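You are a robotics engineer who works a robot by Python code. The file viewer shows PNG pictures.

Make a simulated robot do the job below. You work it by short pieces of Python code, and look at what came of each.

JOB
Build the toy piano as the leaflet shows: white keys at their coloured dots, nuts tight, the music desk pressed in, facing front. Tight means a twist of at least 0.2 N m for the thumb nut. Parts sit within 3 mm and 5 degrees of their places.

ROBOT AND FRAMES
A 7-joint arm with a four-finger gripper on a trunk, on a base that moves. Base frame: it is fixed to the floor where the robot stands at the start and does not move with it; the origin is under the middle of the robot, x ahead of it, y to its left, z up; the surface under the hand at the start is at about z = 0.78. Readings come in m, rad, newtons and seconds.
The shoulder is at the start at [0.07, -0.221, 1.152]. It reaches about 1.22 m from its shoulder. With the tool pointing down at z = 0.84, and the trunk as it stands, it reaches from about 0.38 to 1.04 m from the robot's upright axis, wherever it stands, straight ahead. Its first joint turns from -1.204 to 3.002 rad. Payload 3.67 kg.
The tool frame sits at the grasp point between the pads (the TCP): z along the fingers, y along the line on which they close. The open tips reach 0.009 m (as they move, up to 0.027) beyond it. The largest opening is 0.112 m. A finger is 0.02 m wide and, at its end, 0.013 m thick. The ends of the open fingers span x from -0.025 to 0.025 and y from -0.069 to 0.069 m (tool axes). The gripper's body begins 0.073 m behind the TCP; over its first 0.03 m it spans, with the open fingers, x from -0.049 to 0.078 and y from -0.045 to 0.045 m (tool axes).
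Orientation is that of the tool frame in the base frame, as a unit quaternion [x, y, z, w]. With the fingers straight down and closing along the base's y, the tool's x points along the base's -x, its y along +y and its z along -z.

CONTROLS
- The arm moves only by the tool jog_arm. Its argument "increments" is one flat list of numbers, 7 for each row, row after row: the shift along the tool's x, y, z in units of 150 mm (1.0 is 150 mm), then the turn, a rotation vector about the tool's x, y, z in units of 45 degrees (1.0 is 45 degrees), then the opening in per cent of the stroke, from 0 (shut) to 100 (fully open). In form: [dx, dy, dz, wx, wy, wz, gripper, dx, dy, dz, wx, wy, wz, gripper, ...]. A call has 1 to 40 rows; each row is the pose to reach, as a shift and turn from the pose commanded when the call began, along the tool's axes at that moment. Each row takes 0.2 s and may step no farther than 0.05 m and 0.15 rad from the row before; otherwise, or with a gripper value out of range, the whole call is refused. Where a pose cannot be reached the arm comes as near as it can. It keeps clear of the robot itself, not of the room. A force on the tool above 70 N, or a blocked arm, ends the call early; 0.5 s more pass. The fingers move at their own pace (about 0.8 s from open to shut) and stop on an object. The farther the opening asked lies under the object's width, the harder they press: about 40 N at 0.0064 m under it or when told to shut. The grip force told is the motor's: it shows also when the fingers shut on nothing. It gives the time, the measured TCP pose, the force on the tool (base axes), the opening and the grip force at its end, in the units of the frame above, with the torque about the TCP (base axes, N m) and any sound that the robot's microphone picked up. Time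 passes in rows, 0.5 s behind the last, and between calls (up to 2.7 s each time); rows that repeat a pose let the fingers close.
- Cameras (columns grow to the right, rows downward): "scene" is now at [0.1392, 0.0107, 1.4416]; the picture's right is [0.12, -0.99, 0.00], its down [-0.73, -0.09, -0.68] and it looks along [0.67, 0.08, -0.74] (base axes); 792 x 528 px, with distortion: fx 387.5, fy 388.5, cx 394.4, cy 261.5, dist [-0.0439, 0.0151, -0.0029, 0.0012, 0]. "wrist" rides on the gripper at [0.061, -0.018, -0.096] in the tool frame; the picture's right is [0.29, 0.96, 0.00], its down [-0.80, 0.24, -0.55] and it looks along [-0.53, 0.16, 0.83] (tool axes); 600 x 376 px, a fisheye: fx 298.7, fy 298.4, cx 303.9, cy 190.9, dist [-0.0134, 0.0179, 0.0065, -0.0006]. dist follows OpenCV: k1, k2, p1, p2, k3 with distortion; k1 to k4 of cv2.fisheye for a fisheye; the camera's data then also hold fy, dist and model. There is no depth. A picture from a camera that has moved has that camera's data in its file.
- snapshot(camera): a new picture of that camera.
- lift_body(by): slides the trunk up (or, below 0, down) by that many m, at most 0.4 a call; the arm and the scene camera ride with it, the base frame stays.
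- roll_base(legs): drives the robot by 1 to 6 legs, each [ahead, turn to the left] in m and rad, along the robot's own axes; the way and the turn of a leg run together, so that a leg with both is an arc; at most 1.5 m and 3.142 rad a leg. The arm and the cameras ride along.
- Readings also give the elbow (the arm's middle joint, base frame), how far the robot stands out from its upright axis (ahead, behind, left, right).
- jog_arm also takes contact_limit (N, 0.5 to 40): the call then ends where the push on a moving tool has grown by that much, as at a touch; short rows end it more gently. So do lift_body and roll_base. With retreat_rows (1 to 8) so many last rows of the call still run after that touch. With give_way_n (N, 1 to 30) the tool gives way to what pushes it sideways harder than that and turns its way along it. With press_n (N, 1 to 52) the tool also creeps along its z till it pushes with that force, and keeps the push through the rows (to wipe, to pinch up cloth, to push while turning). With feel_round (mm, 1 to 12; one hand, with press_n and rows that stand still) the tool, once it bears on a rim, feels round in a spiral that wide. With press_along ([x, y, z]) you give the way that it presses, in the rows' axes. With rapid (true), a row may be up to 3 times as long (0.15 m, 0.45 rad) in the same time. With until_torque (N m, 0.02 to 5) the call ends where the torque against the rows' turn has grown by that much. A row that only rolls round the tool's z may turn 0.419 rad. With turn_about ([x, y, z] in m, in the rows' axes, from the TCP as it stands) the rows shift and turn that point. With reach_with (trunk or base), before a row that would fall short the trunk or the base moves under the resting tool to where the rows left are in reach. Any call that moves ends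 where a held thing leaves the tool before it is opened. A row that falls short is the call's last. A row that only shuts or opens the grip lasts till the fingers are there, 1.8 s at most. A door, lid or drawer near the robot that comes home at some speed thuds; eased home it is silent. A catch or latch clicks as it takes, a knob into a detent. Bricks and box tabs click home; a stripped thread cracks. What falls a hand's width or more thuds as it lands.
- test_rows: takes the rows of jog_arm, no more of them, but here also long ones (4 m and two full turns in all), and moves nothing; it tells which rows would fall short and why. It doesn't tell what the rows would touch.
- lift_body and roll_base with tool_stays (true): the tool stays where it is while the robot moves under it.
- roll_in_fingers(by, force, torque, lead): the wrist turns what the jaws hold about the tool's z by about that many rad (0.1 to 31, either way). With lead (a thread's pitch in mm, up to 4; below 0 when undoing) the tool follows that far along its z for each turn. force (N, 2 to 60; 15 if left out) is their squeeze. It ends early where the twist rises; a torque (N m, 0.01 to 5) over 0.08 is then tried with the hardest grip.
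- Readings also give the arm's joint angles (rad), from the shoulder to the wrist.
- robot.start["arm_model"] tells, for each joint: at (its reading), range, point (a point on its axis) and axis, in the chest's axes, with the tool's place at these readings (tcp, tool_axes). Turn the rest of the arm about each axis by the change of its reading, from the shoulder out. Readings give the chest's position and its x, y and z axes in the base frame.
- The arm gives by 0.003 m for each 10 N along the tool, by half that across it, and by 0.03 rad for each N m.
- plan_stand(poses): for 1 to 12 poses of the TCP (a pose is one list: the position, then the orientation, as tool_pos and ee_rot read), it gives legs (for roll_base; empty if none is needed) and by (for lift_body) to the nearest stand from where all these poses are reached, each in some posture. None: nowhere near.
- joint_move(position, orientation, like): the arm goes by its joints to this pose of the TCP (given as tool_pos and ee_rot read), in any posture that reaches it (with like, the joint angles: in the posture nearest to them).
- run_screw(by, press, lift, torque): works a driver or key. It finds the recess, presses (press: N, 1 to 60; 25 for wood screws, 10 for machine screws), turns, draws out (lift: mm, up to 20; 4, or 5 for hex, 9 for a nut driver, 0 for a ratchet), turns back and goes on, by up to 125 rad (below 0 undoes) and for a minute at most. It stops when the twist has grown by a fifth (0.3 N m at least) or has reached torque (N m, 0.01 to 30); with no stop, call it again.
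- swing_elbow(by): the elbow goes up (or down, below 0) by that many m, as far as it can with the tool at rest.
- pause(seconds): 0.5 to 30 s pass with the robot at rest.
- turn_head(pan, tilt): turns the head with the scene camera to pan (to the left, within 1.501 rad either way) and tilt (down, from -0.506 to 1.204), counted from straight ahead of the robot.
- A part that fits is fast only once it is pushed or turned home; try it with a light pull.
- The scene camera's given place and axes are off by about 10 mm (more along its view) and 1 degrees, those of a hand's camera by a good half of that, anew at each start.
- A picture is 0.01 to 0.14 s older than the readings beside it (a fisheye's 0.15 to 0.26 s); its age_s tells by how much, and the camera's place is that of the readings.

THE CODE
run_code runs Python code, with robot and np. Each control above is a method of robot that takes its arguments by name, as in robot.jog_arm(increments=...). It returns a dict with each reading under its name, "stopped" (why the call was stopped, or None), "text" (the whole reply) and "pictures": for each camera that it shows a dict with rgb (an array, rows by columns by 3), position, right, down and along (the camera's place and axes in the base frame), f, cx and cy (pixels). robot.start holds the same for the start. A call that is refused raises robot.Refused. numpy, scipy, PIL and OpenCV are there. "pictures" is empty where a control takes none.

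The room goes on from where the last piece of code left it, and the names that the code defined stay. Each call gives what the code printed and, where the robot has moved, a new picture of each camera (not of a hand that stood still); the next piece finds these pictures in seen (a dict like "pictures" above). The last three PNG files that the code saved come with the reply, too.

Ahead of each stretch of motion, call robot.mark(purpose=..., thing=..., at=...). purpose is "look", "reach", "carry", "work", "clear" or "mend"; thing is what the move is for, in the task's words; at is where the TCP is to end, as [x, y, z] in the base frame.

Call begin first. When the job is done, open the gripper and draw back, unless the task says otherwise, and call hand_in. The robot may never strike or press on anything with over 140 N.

Request:
begin()

```text
The code runs in /workdir/runs/start0.
time_s: 0.0
tool_pos: [0.451, 0.4487, 1.0655]
ee_rot: [0.001, 1.0, 0.001, 0.0]
force: [0.2, -0.5, 0.6]
moment: [0.0, 0.01, 0.0]
gripper_width: 0.1122
gripper_force: 0.1
joint angles: [2.039, -0.318, 1.471, 1.499, 2.039, 1.37, -1.393]
elbow: [0.5036, -0.0251, 1.3643]
trunk travel left (down, up): [-0.6, 0.24]
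robot x, y, heading: [0.0006, -0.0, 0.003]
stands out: [0.591, 0.28, 0.526, 0.306]
chest position: [0.0007, 0.0003, 1.1515]
chest axes: [[1.0, 0.0, -0.0002], [0.0, 1.0, -0.0001], [0.0002, 0.0001, 1.0]]
head pan, tilt: [0.119, 0.826]
at 0 s; pictures: scene, wrist
```

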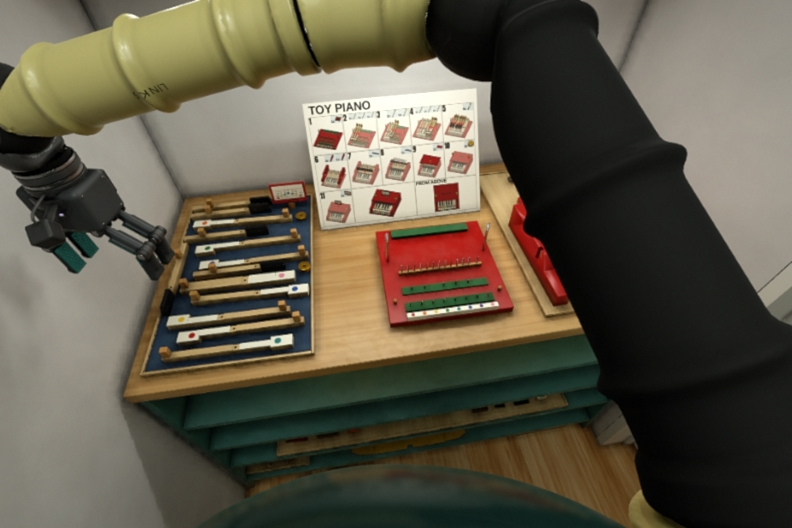

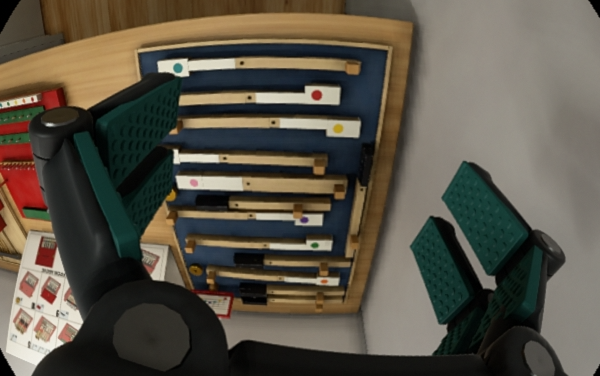

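```python
from PIL import Image
import cv2, json
print(robot.start.keys())
print(json.dumps(robot.start['arm_model'],default=str))
for k,p in robot.start['pictures'].items():
    print(k,{a:(b if a!='rgb' else b.shape) for a,b in p.items()})
def crop(pic,box,s,name):
    im=Image.fromarray(pic['rgb'] if isinstance(pic,dict) else pic).crop(box)
    im=im.resize((int(im.width*s),int(im.height*s)),Image.LANCZOS); im.save(name)
S0=robot.start['pictures']['scene']; W0=robot.start['pictures']['wrist']
crop(S0,(295,80,495,240),6,'a.png')
crop(S0,(130,170,330,390),5,'b.png')
crop(S0,(360,160,600,340),5,'c.png')
```

```text
dict_keys(['stopped', 'text', 'time_s', 'tool_pos', 'ee_rot', 'force', 'moment', 'gripper_width', 'gripper_force', 'joint angles', 'elbow', 'trunk travel left (down, up)', 'robot x, y, heading', 'stands out', 'chest position', 'chest axes', 'head pan, tilt', 'pictures', 'arm_model'])
{"at": [2.03767, -0.31782, 1.47114, 1.49976, 2.03872, 1.37061, -1.3933], "range": [[-1.15192, 2.96706], [-0.40143, 2.56563], [-2.56563, 2.56563], [0.03491, 2.51327], [-2.86234, 2.86234], [-2.00713, 2.00713], [-3.00197, 3.00197]], "point": [[0.0698, -0.1362, 0.0001], [0.0698, -0.2215, 0.0001], [0.2021, -0.1728, 0.0668], [0.5023, -0.0245, 0.2141], [0.5075, 0.1327, 0.1999], [0.4513, 0.4477, 0.1353], [0.4513, 0.4477, 0.0803]], "axis": [[0.0, -1.0, -0.0001], [0.4503, 0.0001, -0.8929], [0.8482, 0.3125, 0.4277], [-0.4758, 0.0945, 0.8745], [-0.172, 0.965, -0.1979], [-0.9844, -0.1757, -0.0009], [0.0007, 0.0011, -1.0]], "slides": [false, false, false, false, false, false, false], "tcp": [0.4515, 0.4479, -0.0862], "tool_axes": [[-1.0, 0.0009, -0.0007], [0.0009, 1.0, 0.0011], [0.0007, 0.0011, -1.0]]}
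scene {'position': array([0.1392, 0.0107, 1.4416]), 'right': array([ 0.1183, -0.993 ,  0.    ]), 'down': array([-0.7303, -0.0871, -0.6775]), 'along': array([ 0.6728,  0.0802, -0.7355]), 'f': 387.5, 'cx': 394.4, 'cy': 261.5, 'fy': 388.5, 'dist': array([-0.0439,  0.0151, -0.0029,  0.0012,  0.    ]), 'model': 'radial', 'age_s': 0.021, 'rgb': (528, 792, 3)}
wrist {'position': array([0.3887, 0.431 , 1.1618]), 'right': array([-2.873e-01,  9.579e-01,  6.000e-04]), 'down': array([0.7972, 0.2387, 0.5545]), 'along': array([ 0.531 ,  0.1598, -0.8321]), 'f': 298.7, 'cx': 303.9, 'cy': 190.9, 'fy': 298.4, 'dist': array([-0.0134,  0.0179,  0.0065, -0.0006]), 'model': 'fisheye', 'age_s': 0.204, 'rgb': (376, 600, 3)}
at 0 s; pictures: a.png, b.png, c.png
```

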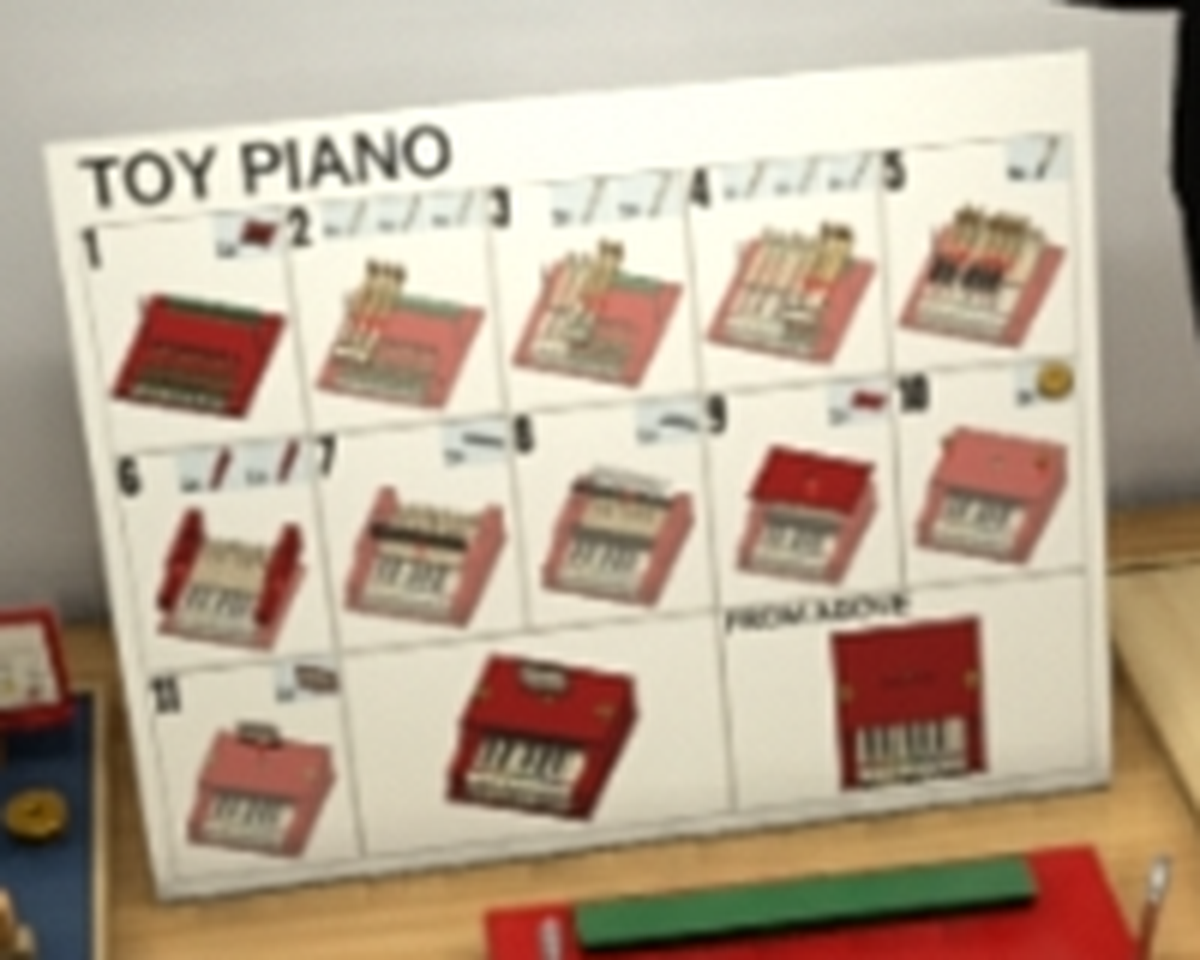

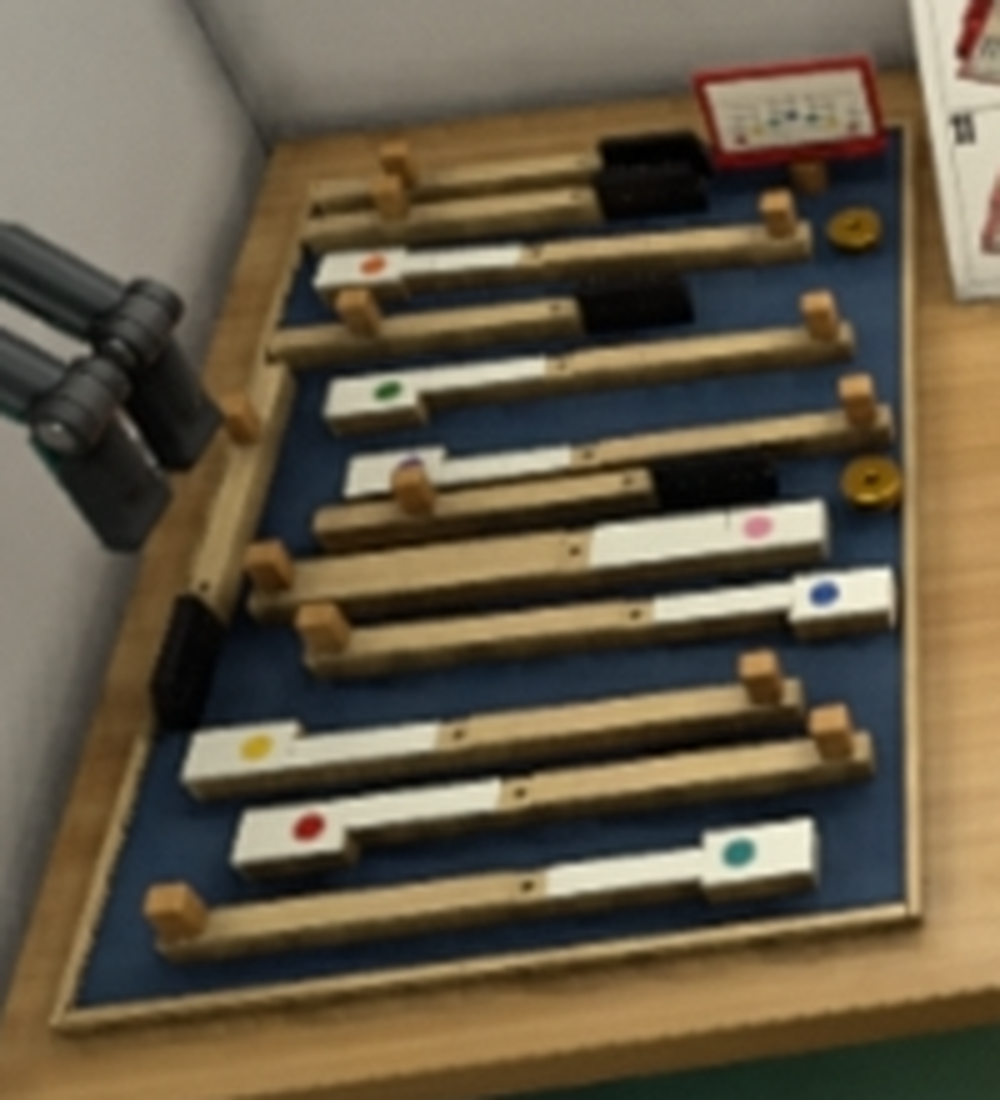

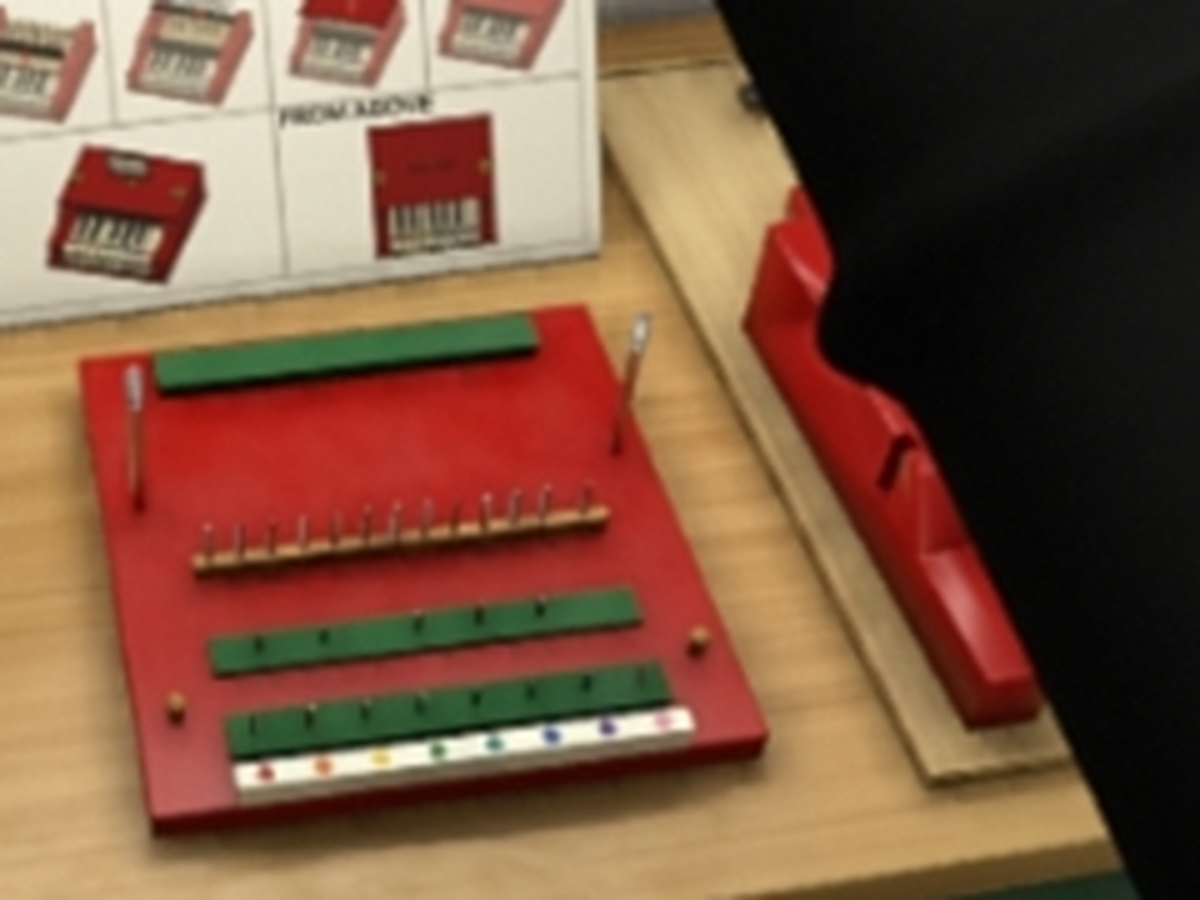

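```python
from scipy.spatial.transform import Rotation as Rot
np.set_printoptions(precision=4,suppress=True,linewidth=160)
def Kof(p): return np.array([[p['f'],0,p['cx']],[0,p['fy'],p['cy']],[0,0,1.]])
def Rof(p):
    M=np.array([p['right'],p['down'],p['along']],float).T
    u,s,vt=np.linalg.svd(M); return u@vt
def rays(p,uv):
    uv=np.array(uv,float).reshape(-1,1,2)
    if p['model']=='fisheye': n=cv2.fisheye.undistortPoints(uv,Kof(p),np.array(p['dist'],float))
    else: n=cv2.undistortPoints(uv,Kof(p),np.array(p['dist'],float))
    n=n.reshape(-1,2); d=np.c_[n,np.ones(len(n))]@Rof(p).T
    return d/np.linalg.norm(d,axis=1,keepdims=True)
def bp(p,uv,z):
    d=rays(p,uv); o=np.array(p['position']); t=(np.array(z)-o[2])/d[:,2]
    return o+d*t[:,None]
def proj(p,X):
    X=np.array(X,float).reshape(-1,3); c=(X-p['position'])@Rof(p)
    if p['model']=='fisheye':
        r=np.hypot(c[:,0],c[:,1]); th=np.arctan2(r,c[:,2]); k=p['dist']
        td=th*(1+k[0]*th**2+k[1]*th**4+k[2]*th**6+k[3]*th**8); s=td/np.maximum(r,1e-12)
        return np.c_[p['f']*c[:,0]*s+p['cx'],p['fy']*c[:,1]*s+p['cy']]
    x=c[:,0]/c[:,2]; y=c[:,1]/c[:,2]; k1,k2,p1,p2,k3=p['dist']; r2=x*x+y*y; g=1+k1*r2+k2*r2**2+k3*r2**3
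    xd=x*g+2*p1*x*y+p2*(r2+2*x*x); yd=y*g+p1*(r2+2*y*y)+2*p2*x*y
    return np.c_[p['f']*xd+p['cx'],p['fy']*yd+p['cy']]
def ortho(p,x0,x1,y0,y1,z,res,name=None,grid=0.05):
    # top view: up = +x, left = +y
    xs=np.arange(x1,x0,-res); ys=np.arange(y1,y0,-res)
    X,Y=np.meshgrid(xs,ys,indexing='ij'); P=np.stack([X,Y,np.full_like(X,z)],-1).reshape(-1,3)
    uv=proj(p,P).astype(np.float32).reshape(len(xs),len(ys),2)
    im=cv2.remap(p['rgb'],uv[...,0],uv[...,1],cv2.INTER_CUBIC)
    if grid:
        for x in np.arange(np.ceil(x0/grid)*grid,x1,grid):
            r=int(round((x1-x)/res)); cv2.line(im,(0,r),(12,r),(0,255,255),1); cv2.putText(im,'%.2f'%x,(14,r+4),0,0.4,(0,255,255),1)
            for y in np.arange(np.ceil(y0/grid)*grid,y1,grid):
                c=int(round((y1-y)/res)); cv2.drawMarker(im,(c,r),(0,255,255),cv2.MARKER_CROSS,5,1)
        for y in np.arange(np.ceil(y0/grid)*grid,y1,grid):
            c=int(round((y1-y)/res)); cv2.putText(im,'%.2f'%y,(c-14,12),0,0.4,(0,255,255),1)
    if name: Image.fromarray(im).save(name)
    return im
ortho(S0,0.4,1.15,-0.5,0.75,0.79,0.001,'a.png')
ortho(W0,0.4,1.15,-0.2,0.75,0.79,0.001,'b.png')
crop(S0,(220,370,620,500),3.5,'c.png')
```

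```text
at 0 s; pictures: a.png, b.png, c.png
```

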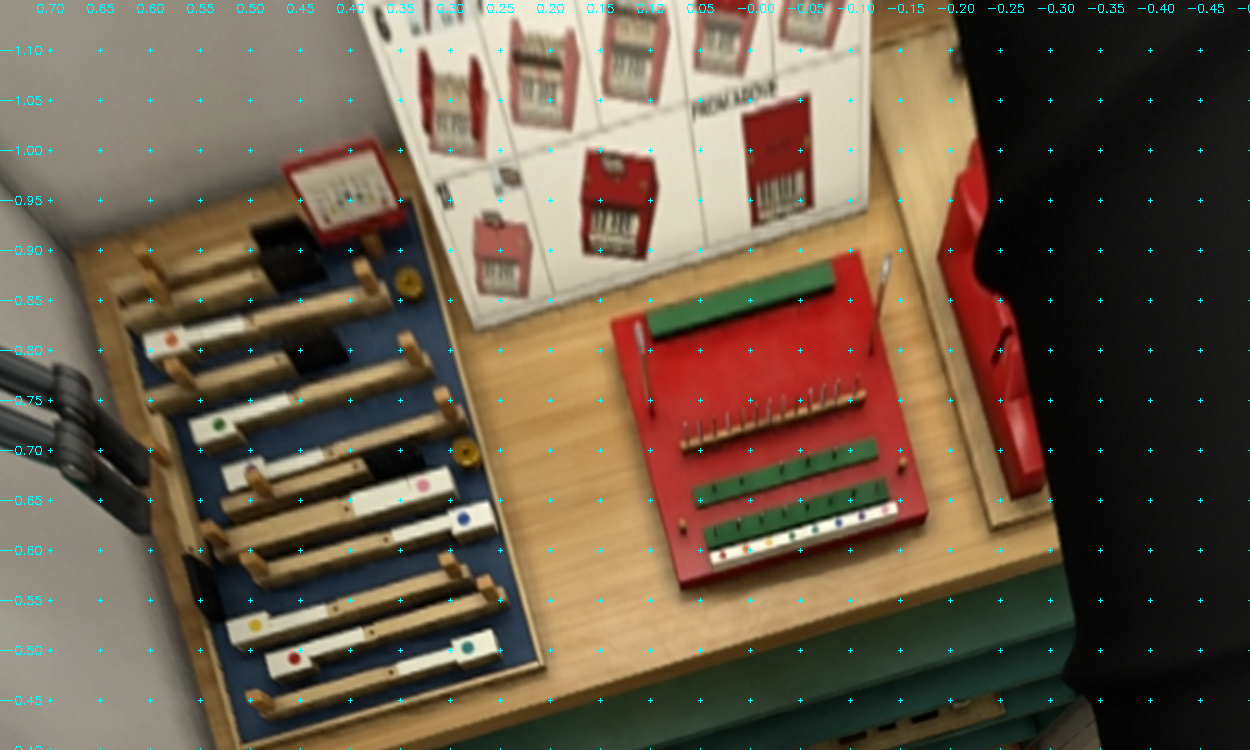

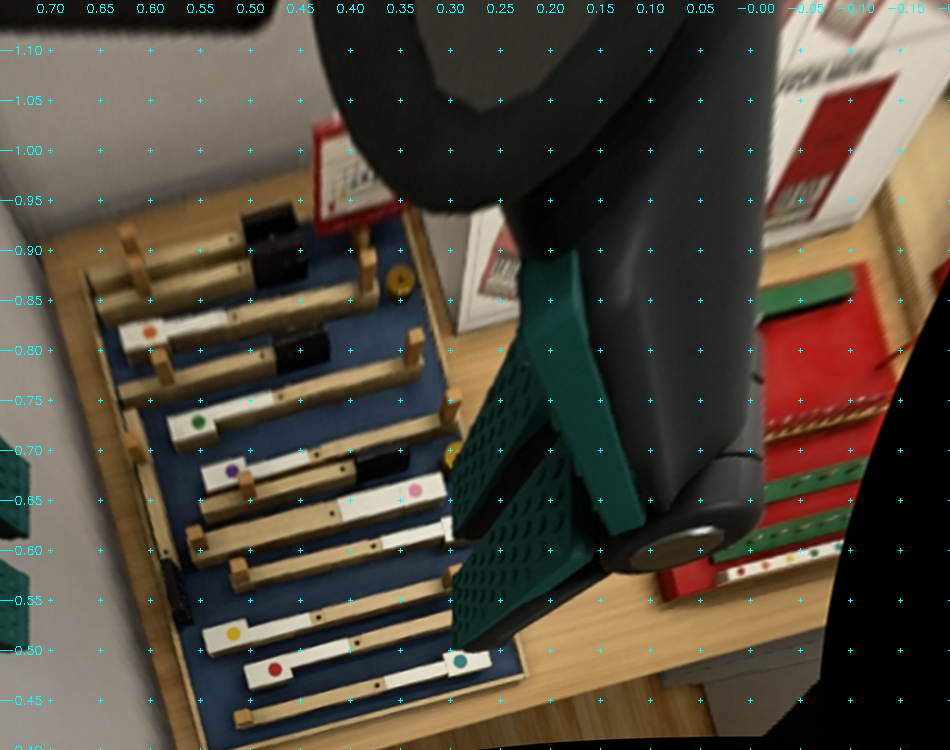

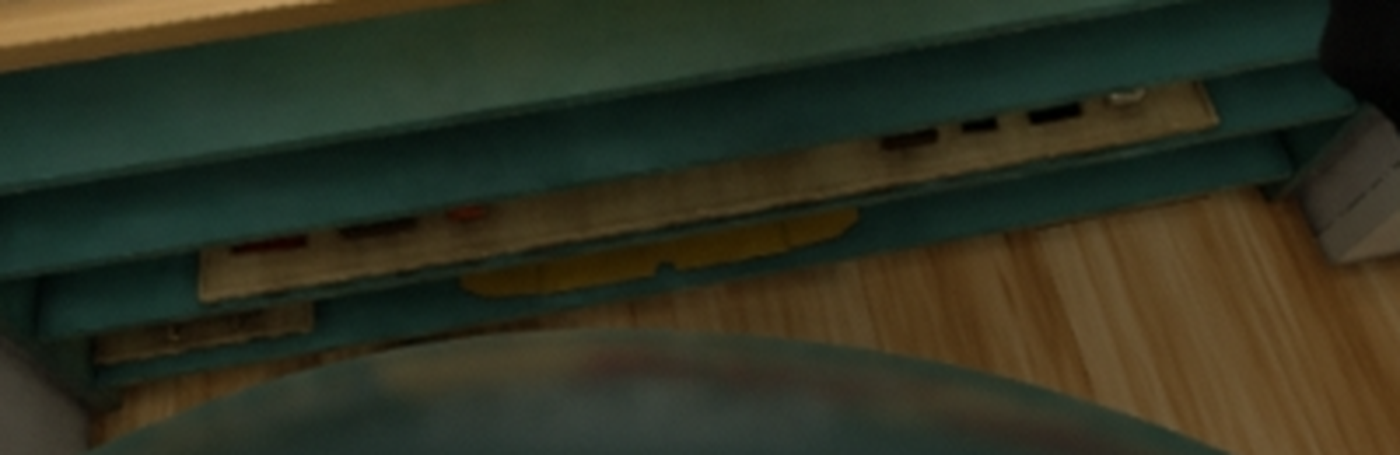

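```python
print({k:v for k,v in robot.start.items() if k not in('pictures','arm_model','text')})
for i in range(2):
    r=robot.snapshot(camera='wrist'); print(r.keys(), r['pictures']['wrist']['position'], r['pictures']['wrist']['along'])
print(r['text'])
print('table',bp(S0,[(125,398),(184,198),(595,333),(320,372),(500,164)],0.78))
L=bp(S0,[(321.5,229.5),(480,211)],0.78); print(L,np.linalg.norm(L[0]-L[1]))
d=rays(S0,[(302.5,104),(476,88.3)]); o=S0['position']
e=(L[1]-L[0])/np.linalg.norm(L[1]-L[0])
for i in range(2):
    t=((L[i]-o)@e)/(d[i]@e); P=o+t*d[i]; print(P,np.linalg.norm(P-L[i]))
crop(S0,(0,0,396,528),2.4,'a.png'); crop(W0,(0,0,600,376),2.4,'b.png')
```

```text
{'stopped': None, 'time_s': 0.0, 'tool_pos': [0.451, 0.4487, 1.0655], 'ee_rot': [0.001, 1.0, 0.001, 0.0], 'force': [0.2, -0.5, 0.6], 'moment': [0.0, 0.01, 0.0], 'gripper_width': 0.1122, 'gripper_force': 0.1, 'joint angles': [2.039, -0.318, 1.471, 1.499, 2.039, 1.37, -1.393], 'elbow': [0.5036, -0.0251, 1.3643], 'trunk travel left (down, up)': [-0.6, 0.24], 'robot x, y, heading': [0.0006, -0.0, 0.003], 'stands out': [0.591, 0.28, 0.526, 0.306], 'chest position': [0.0007, 0.0003, 1.1515], 'chest axes': [[1.0, 0.0, -0.0002], [0.0, 1.0, -0.0001], [0.0002, 0.0001, 1.0]], 'head pan, tilt': [0.119, 0.826]}
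dict_keys(['stopped', 'text', 'taken', 'pictures']) [0.3887 0.431  1.1618] [ 0.531   0.1598 -0.8321]
dict_keys(['stopped', 'text', 'taken', 'pictures']) [0.3887 0.431  1.1618] [ 0.531   0.1598 -0.8321]
taken
table [[ 0.3573  0.5218  0.78  ]
 [ 0.911   0.6907  0.78  ]
 [ 0.598  -0.3392  0.78  ]
 [ 0.4526  0.1867  0.78  ]
 [ 1.1798 -0.1876  0.78  ]]
[[ 0.8309  0.2779  0.78  ]
 [ 0.9505 -0.1202  0.78  ]] 0.4157289363059252
[0.9379 0.31   1.0523] 0.29431859853980497
[ 1.1018 -0.0748  1.0361] 0.30089277012618226
at 0 s; pictures: a.png, b.png
```

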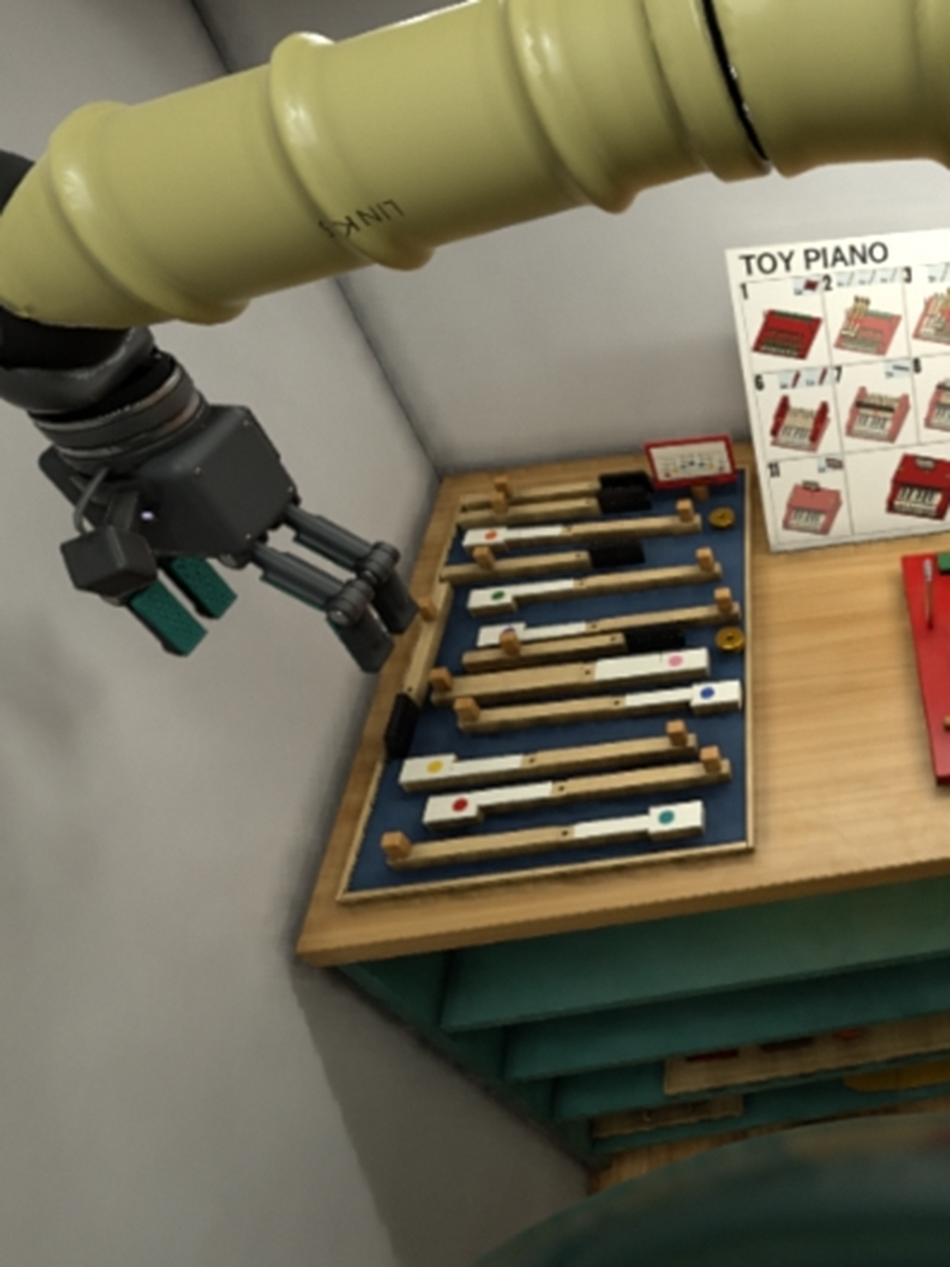

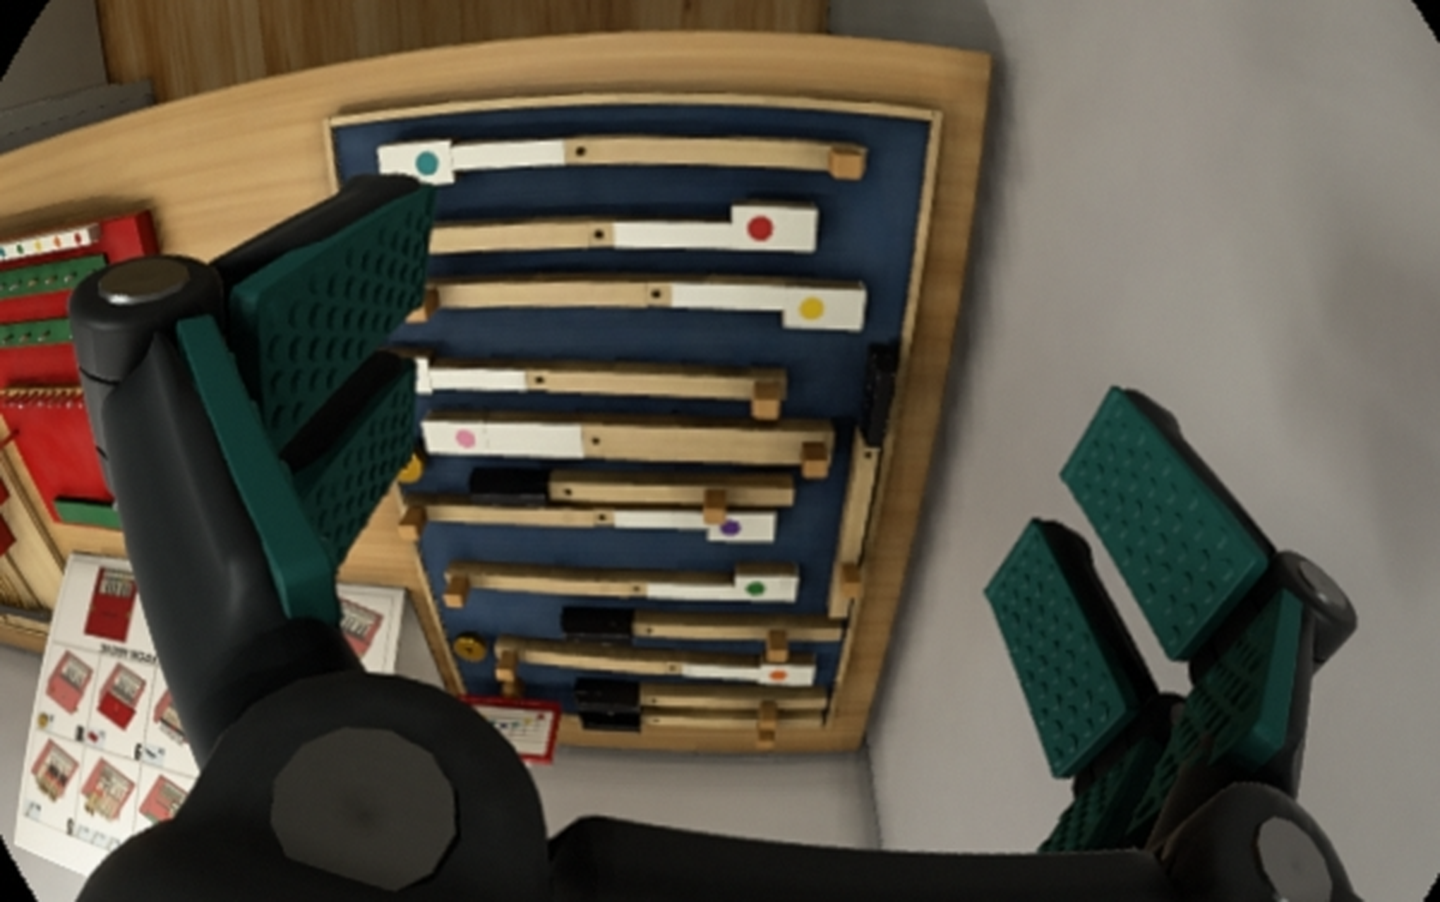

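```python
TH=np.radians(16.5); U=np.array([np.cos(TH),np.sin(TH),0]); V=np.array([-np.sin(TH),np.cos(TH),0]); Z=np.array([0,0,1.])
RT=np.array([U,V,Z]).T
def T2W(p): return np.array(p,float)@RT.T
def W2T(p): return np.array(p,float)@RT
d=rays(S0,[(643,8),(620,75)]); o=S0['position']
for k in d:
    t=(1.08-o@U)/(k@U); print(W2T(o+t*k))
print(W2T(bp(S0,[(765,300),(791,275),(600,440),(635,440)],0.0)))
print(W2T(bp(S0,[(125,398),(184,198),(595,333),(320,372),(500,164)],0.78)))
crop(S0,(560,0,792,528),2.2,'a.png')
AM=robot.start['arm_model']; q0=np.array(AM['at']); AX=np.array(AM['axis']); AX/=np.linalg.norm(AX,axis=1,keepdims=True); PT=np.array(AM['point']); QR=np.array(AM['range'])
def fk(q,chest=(np.array([0,0,1.1515]),np.eye(3))):
    R=np.eye(3); t=np.zeros(3); pts=[]; axs=[]
    for i in range(7):
        pts.append(R@PT[i]+t); axs.append(R@AX[i])
        Ri=Rot.from_rotvec(AX[i]*(q[i]-q0[i])).as_matrix()
        t=t+R@(PT[i]-Ri@PT[i]); R=R@Ri
    p=R@np.array(AM['tcp'])+t; Rt=R@np.array(AM['tool_axes']).T
    c,C=chest
    return C@p+c,C@Rt,np.array(pts)@C.T+c,np.array(axs)@C.T
print(fk(q0))
def Rtool(yaw=0,pitch=0,roll=0):
    # yaw from the table's depth direction (deg, left +); pitch: fingers swing toward the tool's -x (away from camera); roll: about tool x
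    base=np.array([[-1,0,0],[0,1,0],[0,0,-1.]]).T
    return Rot.from_euler('z',TH+np.radians(yaw)).as_matrix()@base@Rot.from_euler('y',-np.radians(pitch)).as_matrix()@Rot.from_euler('x',np.radians(roll)).as_matrix()
print(Rtool(0,30))
def pose7(p,R): return list(map(float,p))+list(map(float,Rot.from_matrix(R).as_quat()))
poses=[pose7(T2W([1.0,0.2,0.82]),Rtool(90)),pose7(T2W([0.56,0.17,0.82]),Rtool(90)),pose7(T2W([0.61,0.22,0.82]),Rtool(-90)),pose7(T2W([0.63,-0.23,0.83]),Rtool(0)),pose7(T2W([0.95,-0.6,0.83]),Rtool(0)),pose7(T2W([1.0,0.11,0.95]),Rtool(90))]
print(robot.plan_stand(poses=poses)['text'])
```

```text
[ 1.08   -0.7935  1.1824]
[ 1.08   -0.8051  1.0256]
[[ 0.899  -1.9395  0.    ]
 [ 1.0113 -2.197   0.    ]
 [ 0.4588 -0.8347  0.    ]
 [ 0.4352 -0.9599  0.    ]]
[[ 0.4908  0.3989  0.78  ]
 [ 1.0697  0.4035  0.78  ]
 [ 0.4771 -0.4951  0.78  ]
 [ 0.4869  0.0505  0.78  ]
 [ 1.0779 -0.5149  0.78  ]]
(array([0.4515, 0.4479, 1.0653]), array([[-1.    ,  0.0009,  0.0007],
       [ 0.0009,  1.    ,  0.0011],
       [-0.0007,  0.0011, -1.    ]]), array([[ 0.0698, -0.1362,  1.1516],
       [ 0.0698, -0.2215,  1.1516],
       [ 0.2021, -0.1728,  1.2183],
       [ 0.5023, -0.0245,  1.3656],
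       [ 0.5075,  0.1327,  1.3514],
       [ 0.4513,  0.4477,  1.2868],
       [ 0.4513,  0.4477,  1.2318]]), array([[ 0.    , -1.    , -0.0001],
       [ 0.4503,  0.0001, -0.8929],
       [ 0.8482,  0.3125,  0.4277],
       [-0.4758,  0.0945,  0.8745],
       [-0.172 ,  0.965 , -0.1979],
       [-0.9844, -0.1757, -0.0009],
       [ 0.0007,  0.0011, -1.    ]]))
[[-0.8304 -0.284   0.4794]
 [-0.246   0.9588  0.142 ]
 [-0.5     0.     -0.866 ]]
legs: [[0.0, 0.785], [0.2121, 0.0], [0.0, -0.524]]
by: 0.0
at 0 s; pictures: scene, wrist, a.png
```

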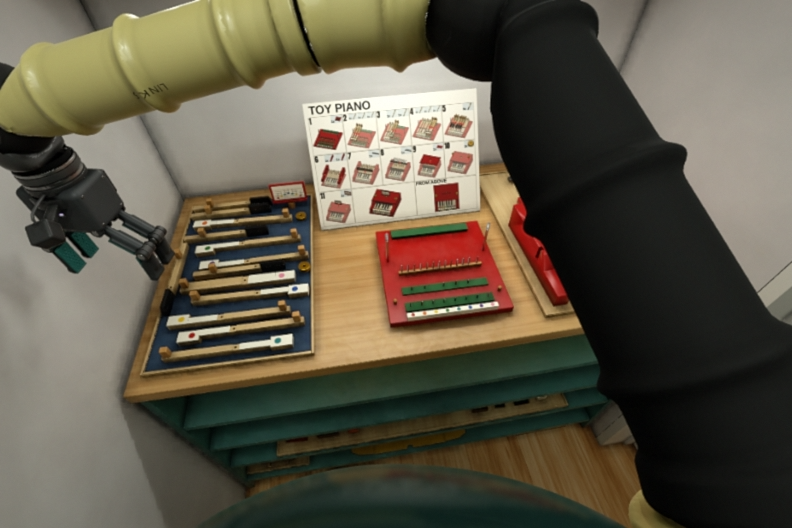

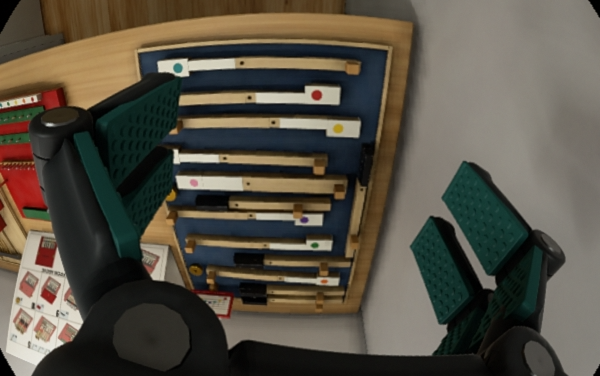

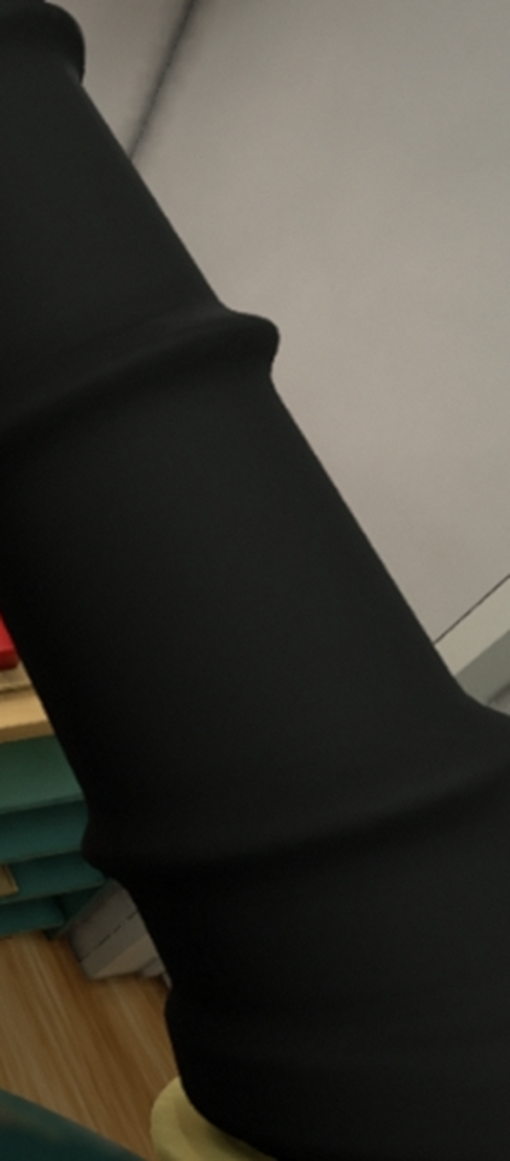

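```python
from scipy.optimize import least_squares
def ik(p,R,qi,chest,w=0.02,qref=None):
    qref=qi if qref is None else qref
    def f(q):
        pp,RR,_,_=fk(q,chest)
        return np.r_[(pp-p)*10,Rot.from_matrix(RR@R.T).as_rotvec()*3,w*(q-qref)]
    lo=QR[:,0].copy(); hi=QR[:,1].copy(); lo[6]=-9; hi[6]=9
    s=least_squares(f,np.clip(qi,lo+1e-3,hi-1e-3),bounds=(lo,hi))
    return s.x,np.linalg.norm(s.fun[:3])/10
def chest_at(u,v,h,z=1.1515): return (T2W([u,v,z]),Rot.from_euler('z',h).as_matrix())
tests={'piano':([0.66,-0.23,0.84],0),'teal':([0.56,0.17,0.82],90),'red':([0.60,0.22,0.82],-90),'pink':([0.73,0.17,0.82],90),'farblack':([1.0,0.2,0.82],90),'orange':([0.93,0.28,0.82],-90),'sideblack':([0.68,0.35,0.82],0),'cheek':([0.7,-0.45,0.88],0),'right':([0.7,-0.68,0.85],0),'rightfar':([0.97,-0.6,0.85],0)}
for st in [(0.12,0.0,TH),(0.15,0.03,TH),(0.1,0.0,0.5)]:
    ch=chest_at(*st); print(st)
    for k,(p,y) in tests.items():
        qi=q0.copy(); qi[6]-=np.radians(y)
        q,e=ik(T2W(p),Rtool(y),qi,ch)
        print('  ',k,q.round(2),round(e,3),W2T(fk(q,ch)[2][3]).round(2))
```

```text
(0.12, 0.0, np.float64(0.2879793265790644))
   piano [ 1.94  0.99  0.92  2.3   1.5   1.19 -1.89] 0.0 [ 0.49 -0.64  1.24]
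   teal [ 1.84  0.08  1.11  2.13  1.58  1.06 -2.73] 0.0 [ 0.7  -0.23  1.28]
   red [1.84 0.   1.12 1.97 1.66 1.06 0.32] 0.0 [ 0.7  -0.19  1.27]
   pink [ 1.81  0.14  1.1   1.81  1.71  1.1  -3.13] 0.0 [ 0.7  -0.26  1.26]
   farblack [ 1.63 -0.05  1.19  0.97  1.84  1.29 -3.75] 0.0 [ 0.71 -0.16  1.17]
   orange [ 1.65 -0.13  1.18  1.06  1.85  1.26 -0.44] 0.0 [ 0.7  -0.12  1.18]
   sideblack [ 1.78 -0.19  1.16  1.57  1.8   1.13 -1.48] 0.0 [ 0.69 -0.09  1.24]
   cheek [ 1.87  1.39  1.13  2.1   1.54  1.42 -2.44] 0.0 [ 0.31 -0.73  1.17]
   right [ 1.78  1.57  1.21  1.77  1.54  1.42 -2.94] 0.0 [ 0.23 -0.74  1.15]
   rightfar [ 1.73  0.98  1.12  1.18  1.78  1.31 -2.99] 0.0 [ 0.5  -0.64  1.19]
(0.15, 0.03, np.float64(0.2879793265790644))
   piano [ 1.93  1.1   0.93  2.36  1.46  1.24 -1.92] 0.0 [ 0.47 -0.64  1.22]
   teal [ 1.84  0.11  1.11  2.23  1.53  1.07 -2.65] 0.0 [ 0.73 -0.22  1.27]
   red [1.84 0.04 1.12 2.08 1.61 1.06 0.39] 0.0 [ 0.73 -0.18  1.28]
   pink [ 1.83  0.19  1.08  1.92  1.68  1.08 -3.07] 0.0 [ 0.72 -0.26  1.27]
   farblack [ 1.66  0.04  1.17  1.15  1.83  1.25 -3.67] 0.0 [ 0.74 -0.18  1.18]
   orange [ 1.68 -0.05  1.16  1.23  1.83  1.23 -0.36] 0.0 [ 0.74 -0.13  1.2 ]
   sideblack [ 1.8  -0.15  1.15  1.69  1.77  1.1  -1.4 ] 0.0 [ 0.72 -0.08  1.25]
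   cheek [ 1.83  1.49  1.19  2.13  1.52  1.46 -2.5 ] 0.0 [ 0.3  -0.71  1.16]
   right [ 1.75  1.63  1.25  1.77  1.53  1.43 -3.  ] 0.0 [ 0.22 -0.71  1.14]
   rightfar [ 1.76  1.05  1.1   1.24  1.76  1.31 -3.01] 0.0 [ 0.5  -0.63  1.19]
(0.1, 0.0, 0.5)
   piano [ 1.85  1.33  1.04  2.35  1.43  1.34 -1.92] 0.0 [ 0.47 -0.66  1.18]
   teal [ 1.85  0.3   1.05  2.2   1.54  1.07 -2.66] 0.0 [ 0.72 -0.22  1.27]
   red [1.85 0.23 1.06 2.05 1.62 1.06 0.38] 0.0 [ 0.72 -0.18  1.27]
   pink [ 1.83  0.38  1.04  1.89  1.68  1.09 -3.08] 0.0 [ 0.72 -0.26  1.26]
   farblack [ 1.66  0.23  1.15  1.11  1.83  1.26 -3.68] 0.0 [ 0.73 -0.18  1.18]
   orange [ 1.68  0.14  1.15  1.19  1.83  1.23 -0.38] 0.0 [ 0.73 -0.13  1.19]
   sideblack [ 1.79  0.04  1.11  1.66  1.77  1.11 -1.41] 0.0 [ 0.71 -0.08  1.25]
   cheek [ 1.75  1.69  1.3   2.14  1.5   1.5  -2.48] 0.0 [ 0.3  -0.72  1.14]
   right [ 1.66  1.83  1.35  1.78  1.52  1.44 -2.98] 0.0 [ 0.22 -0.72  1.13]
   rightfar [ 1.79  1.26  1.09  1.24  1.72  1.34 -2.99] 0.0 [ 0.5  -0.64  1.18]
at 0 s; pictures: none, as the robot has not moved
```

```python
robot.mark(purpose='look',thing='room for the elbow at the right of the bench',at=robot.start['tool_pos'])
r=robot.turn_head(pan=-0.85,tilt=0.7); print(r['text'])
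```

```text
time_s: 1.6
tool_pos: [0.451, 0.4487, 1.0655]
ee_rot: [0.0, 1.0, 0.001, 0.0]
force: [0.2, 0.5, 0.3]
moment: [-0.02, -0.01, 0.0]
gripper_width: 0.1122
gripper_force: 0.1
joint angles: [2.039, -0.318, 1.471, 1.499, 2.039, 1.37, -1.393]
elbow: [0.5036, -0.0251, 1.3643]
trunk travel left (down, up): [-0.6, 0.24]
robot x, y, heading: [0.0006, -0.0, 0.003]
stands out: [0.591, 0.28, 0.526, 0.306]
chest position: [0.0007, 0.0003, 1.1515]
chest axes: [[1.0, 0.0, -0.0002], [0.0, 1.0, -0.0001], [0.0002, 0.0001, 1.0]]
head pan, tilt: [-0.852, 0.7]
at 2 s; pictures: scene, wrist
```

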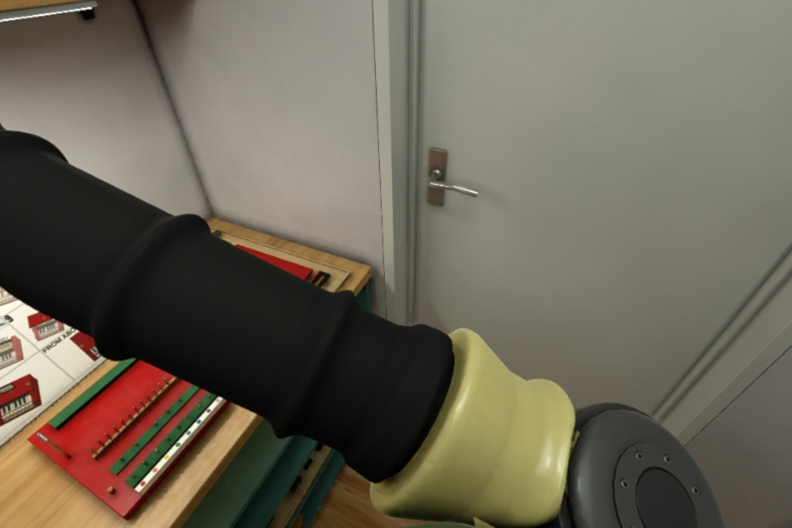

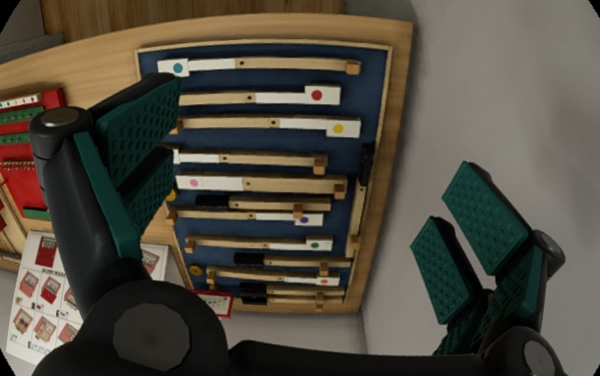

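```python
S1=seen['scene']; print({a:b for a,b in S1.items() if a!='rgb'})
print(W2T(bp(S1,[(211,218),(373,268)],0.78)))
o=S1['position']
for uv in [(0,20),(95,10),(88,20),(130,0),(60,0),(160,5)]:
    k=rays(S1,[uv])[0]
    print(uv,[W2T(o+(u-o@U)/(k@U)*k).round(3) for u in(0.85,0.95,1.08)])
for uv in [(437,178),(477,193),(380,150)]:
    k=rays(S1,[uv])[0]
    print(uv,[W2T(o+(v-o@V)/(k@V)*k).round(3) for v in(-0.75,-0.81)])
crop(S1,(0,0,250,120),4,'a.png'); crop(S1,(180,200,400,320),5,'b.png')
```

```text
{'position': array([ 0.1139, -0.0725,  1.4534]), 'right': array([-0.7521, -0.659 ,  0.0002]), 'down': array([-0.4246,  0.4844, -0.7648]), 'along': array([ 0.504 , -0.5753, -0.6442]), 'f': 387.5, 'cx': 394.4, 'cy': 261.5, 'fy': 388.5, 'dist': array([-0.0439,  0.0151, -0.0029,  0.0012,  0.    ]), 'model': 'radial', 'age_s': 0.042}
[[ 1.0351 -0.7778  0.78  ]
 [ 0.4632 -0.7802  0.78  ]]
(0, 20) [array([ 0.85 , -0.432,  1.371]), array([ 0.95 , -0.475,  1.36 ]), array([ 1.08 , -0.532,  1.346])]
(95, 10) [array([ 0.85 , -0.569,  1.368]), array([ 0.95 , -0.63 ,  1.356]), array([ 1.08 , -0.71 ,  1.342])]
(88, 20) [array([ 0.85 , -0.551,  1.356]), array([ 0.95 , -0.61 ,  1.343]), array([ 1.08 , -0.687,  1.326])]
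(130, 0) [array([ 0.85 , -0.637,  1.375]), array([ 0.95 , -0.708,  1.364]), array([ 1.08 , -0.799,  1.351])]
(60, 0) [array([ 0.85 , -0.522,  1.386]), array([ 0.95 , -0.577,  1.377]), array([ 1.08 , -0.649,  1.365])]
(160, 5) [array([ 0.85 , -0.695,  1.361]), array([ 0.95 , -0.773,  1.349]), array([ 1.08 , -0.874,  1.333])]
(437, 178) [array([ 0.296, -0.75 ,  1.095]), array([ 0.316, -0.81 ,  1.061])]
(477, 193) [array([ 0.215, -0.75 ,  1.081]), array([ 0.227, -0.81 ,  1.047])]
(380, 150) [array([ 0.418, -0.75 ,  1.129]), array([ 0.449, -0.81 ,  1.099])]
at 2 s; pictures: a.png, b.png
```

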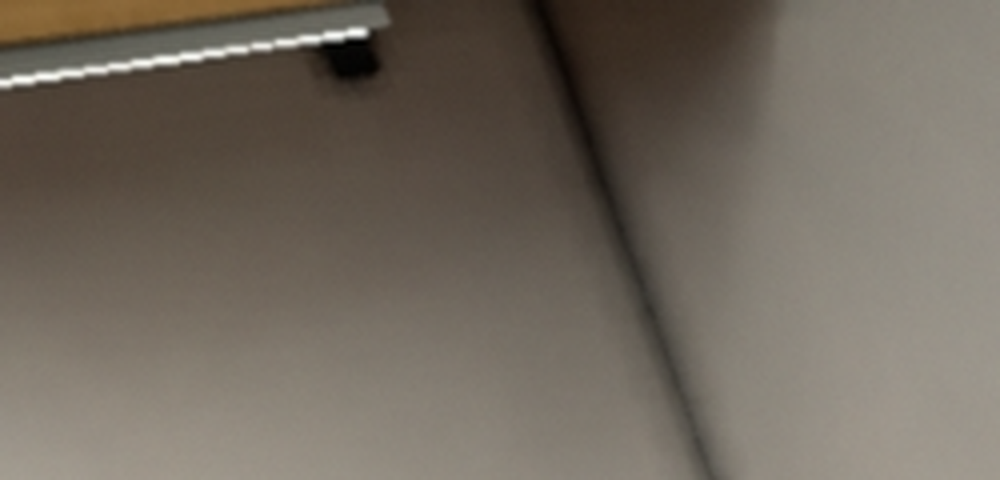

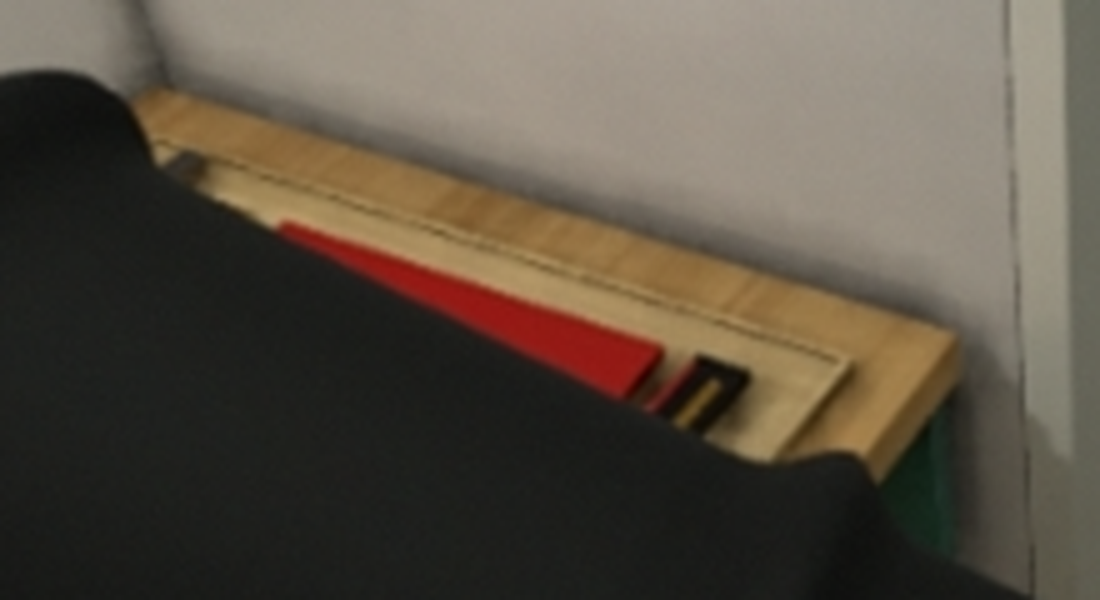

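```python
def show(r):
    print('stopped:',r['stopped'],'| t',r['time_s'],'| T',W2T(r['tool_pos']),'| F',r['force'],'M',r['moment'],'| w',r['gripper_width'],r['gripper_force'])
    print('  q',r['joint angles'],'elbowT',W2T(r['elbow']).round(3), [l for l in r['text'].split('\n') if any(w in l.lower() for w in('sound','heard','short','click','thud','mean','felt','touch'))])
robot.mark(purpose='reach',thing='a stand from which all piano parts are reached',at=robot.start['tool_pos'])
last=robot.roll_base(legs=[[0.065,0.55]],tool_stays=True); print(last['text'])
```

```text
time_s: 6.8
tool_pos: [0.4556, 0.4447, 1.065]
ee_rot: [0.004, 1.0, 0.003, 0.0]
force: [0.1, 0.3, -1.1]
moment: [0.06, 0.0, 0.01]
gripper_width: 0.1122
gripper_force: 0.0
joint angles: [2.1, 0.225, 1.309, 1.92, 2.026, 1.286, -1.028]
elbow: [0.664, 0.0259, 1.4038]
trunk travel left (down, up): [-0.601, 0.239]
robot x, y, heading: [0.0612, 0.018, 0.54]
stands out: [0.628, 0.28, 0.3, 0.381]
chest position: [0.0631, 0.0178, 1.1522]
chest axes: [[0.8558, 0.5173, -0.0001], [-0.5173, 0.8558, 0.0004], [0.0003, -0.0003, 1.0]]
head pan, tilt: [-0.852, 0.7]
at 7 s; pictures: scene, wrist
```

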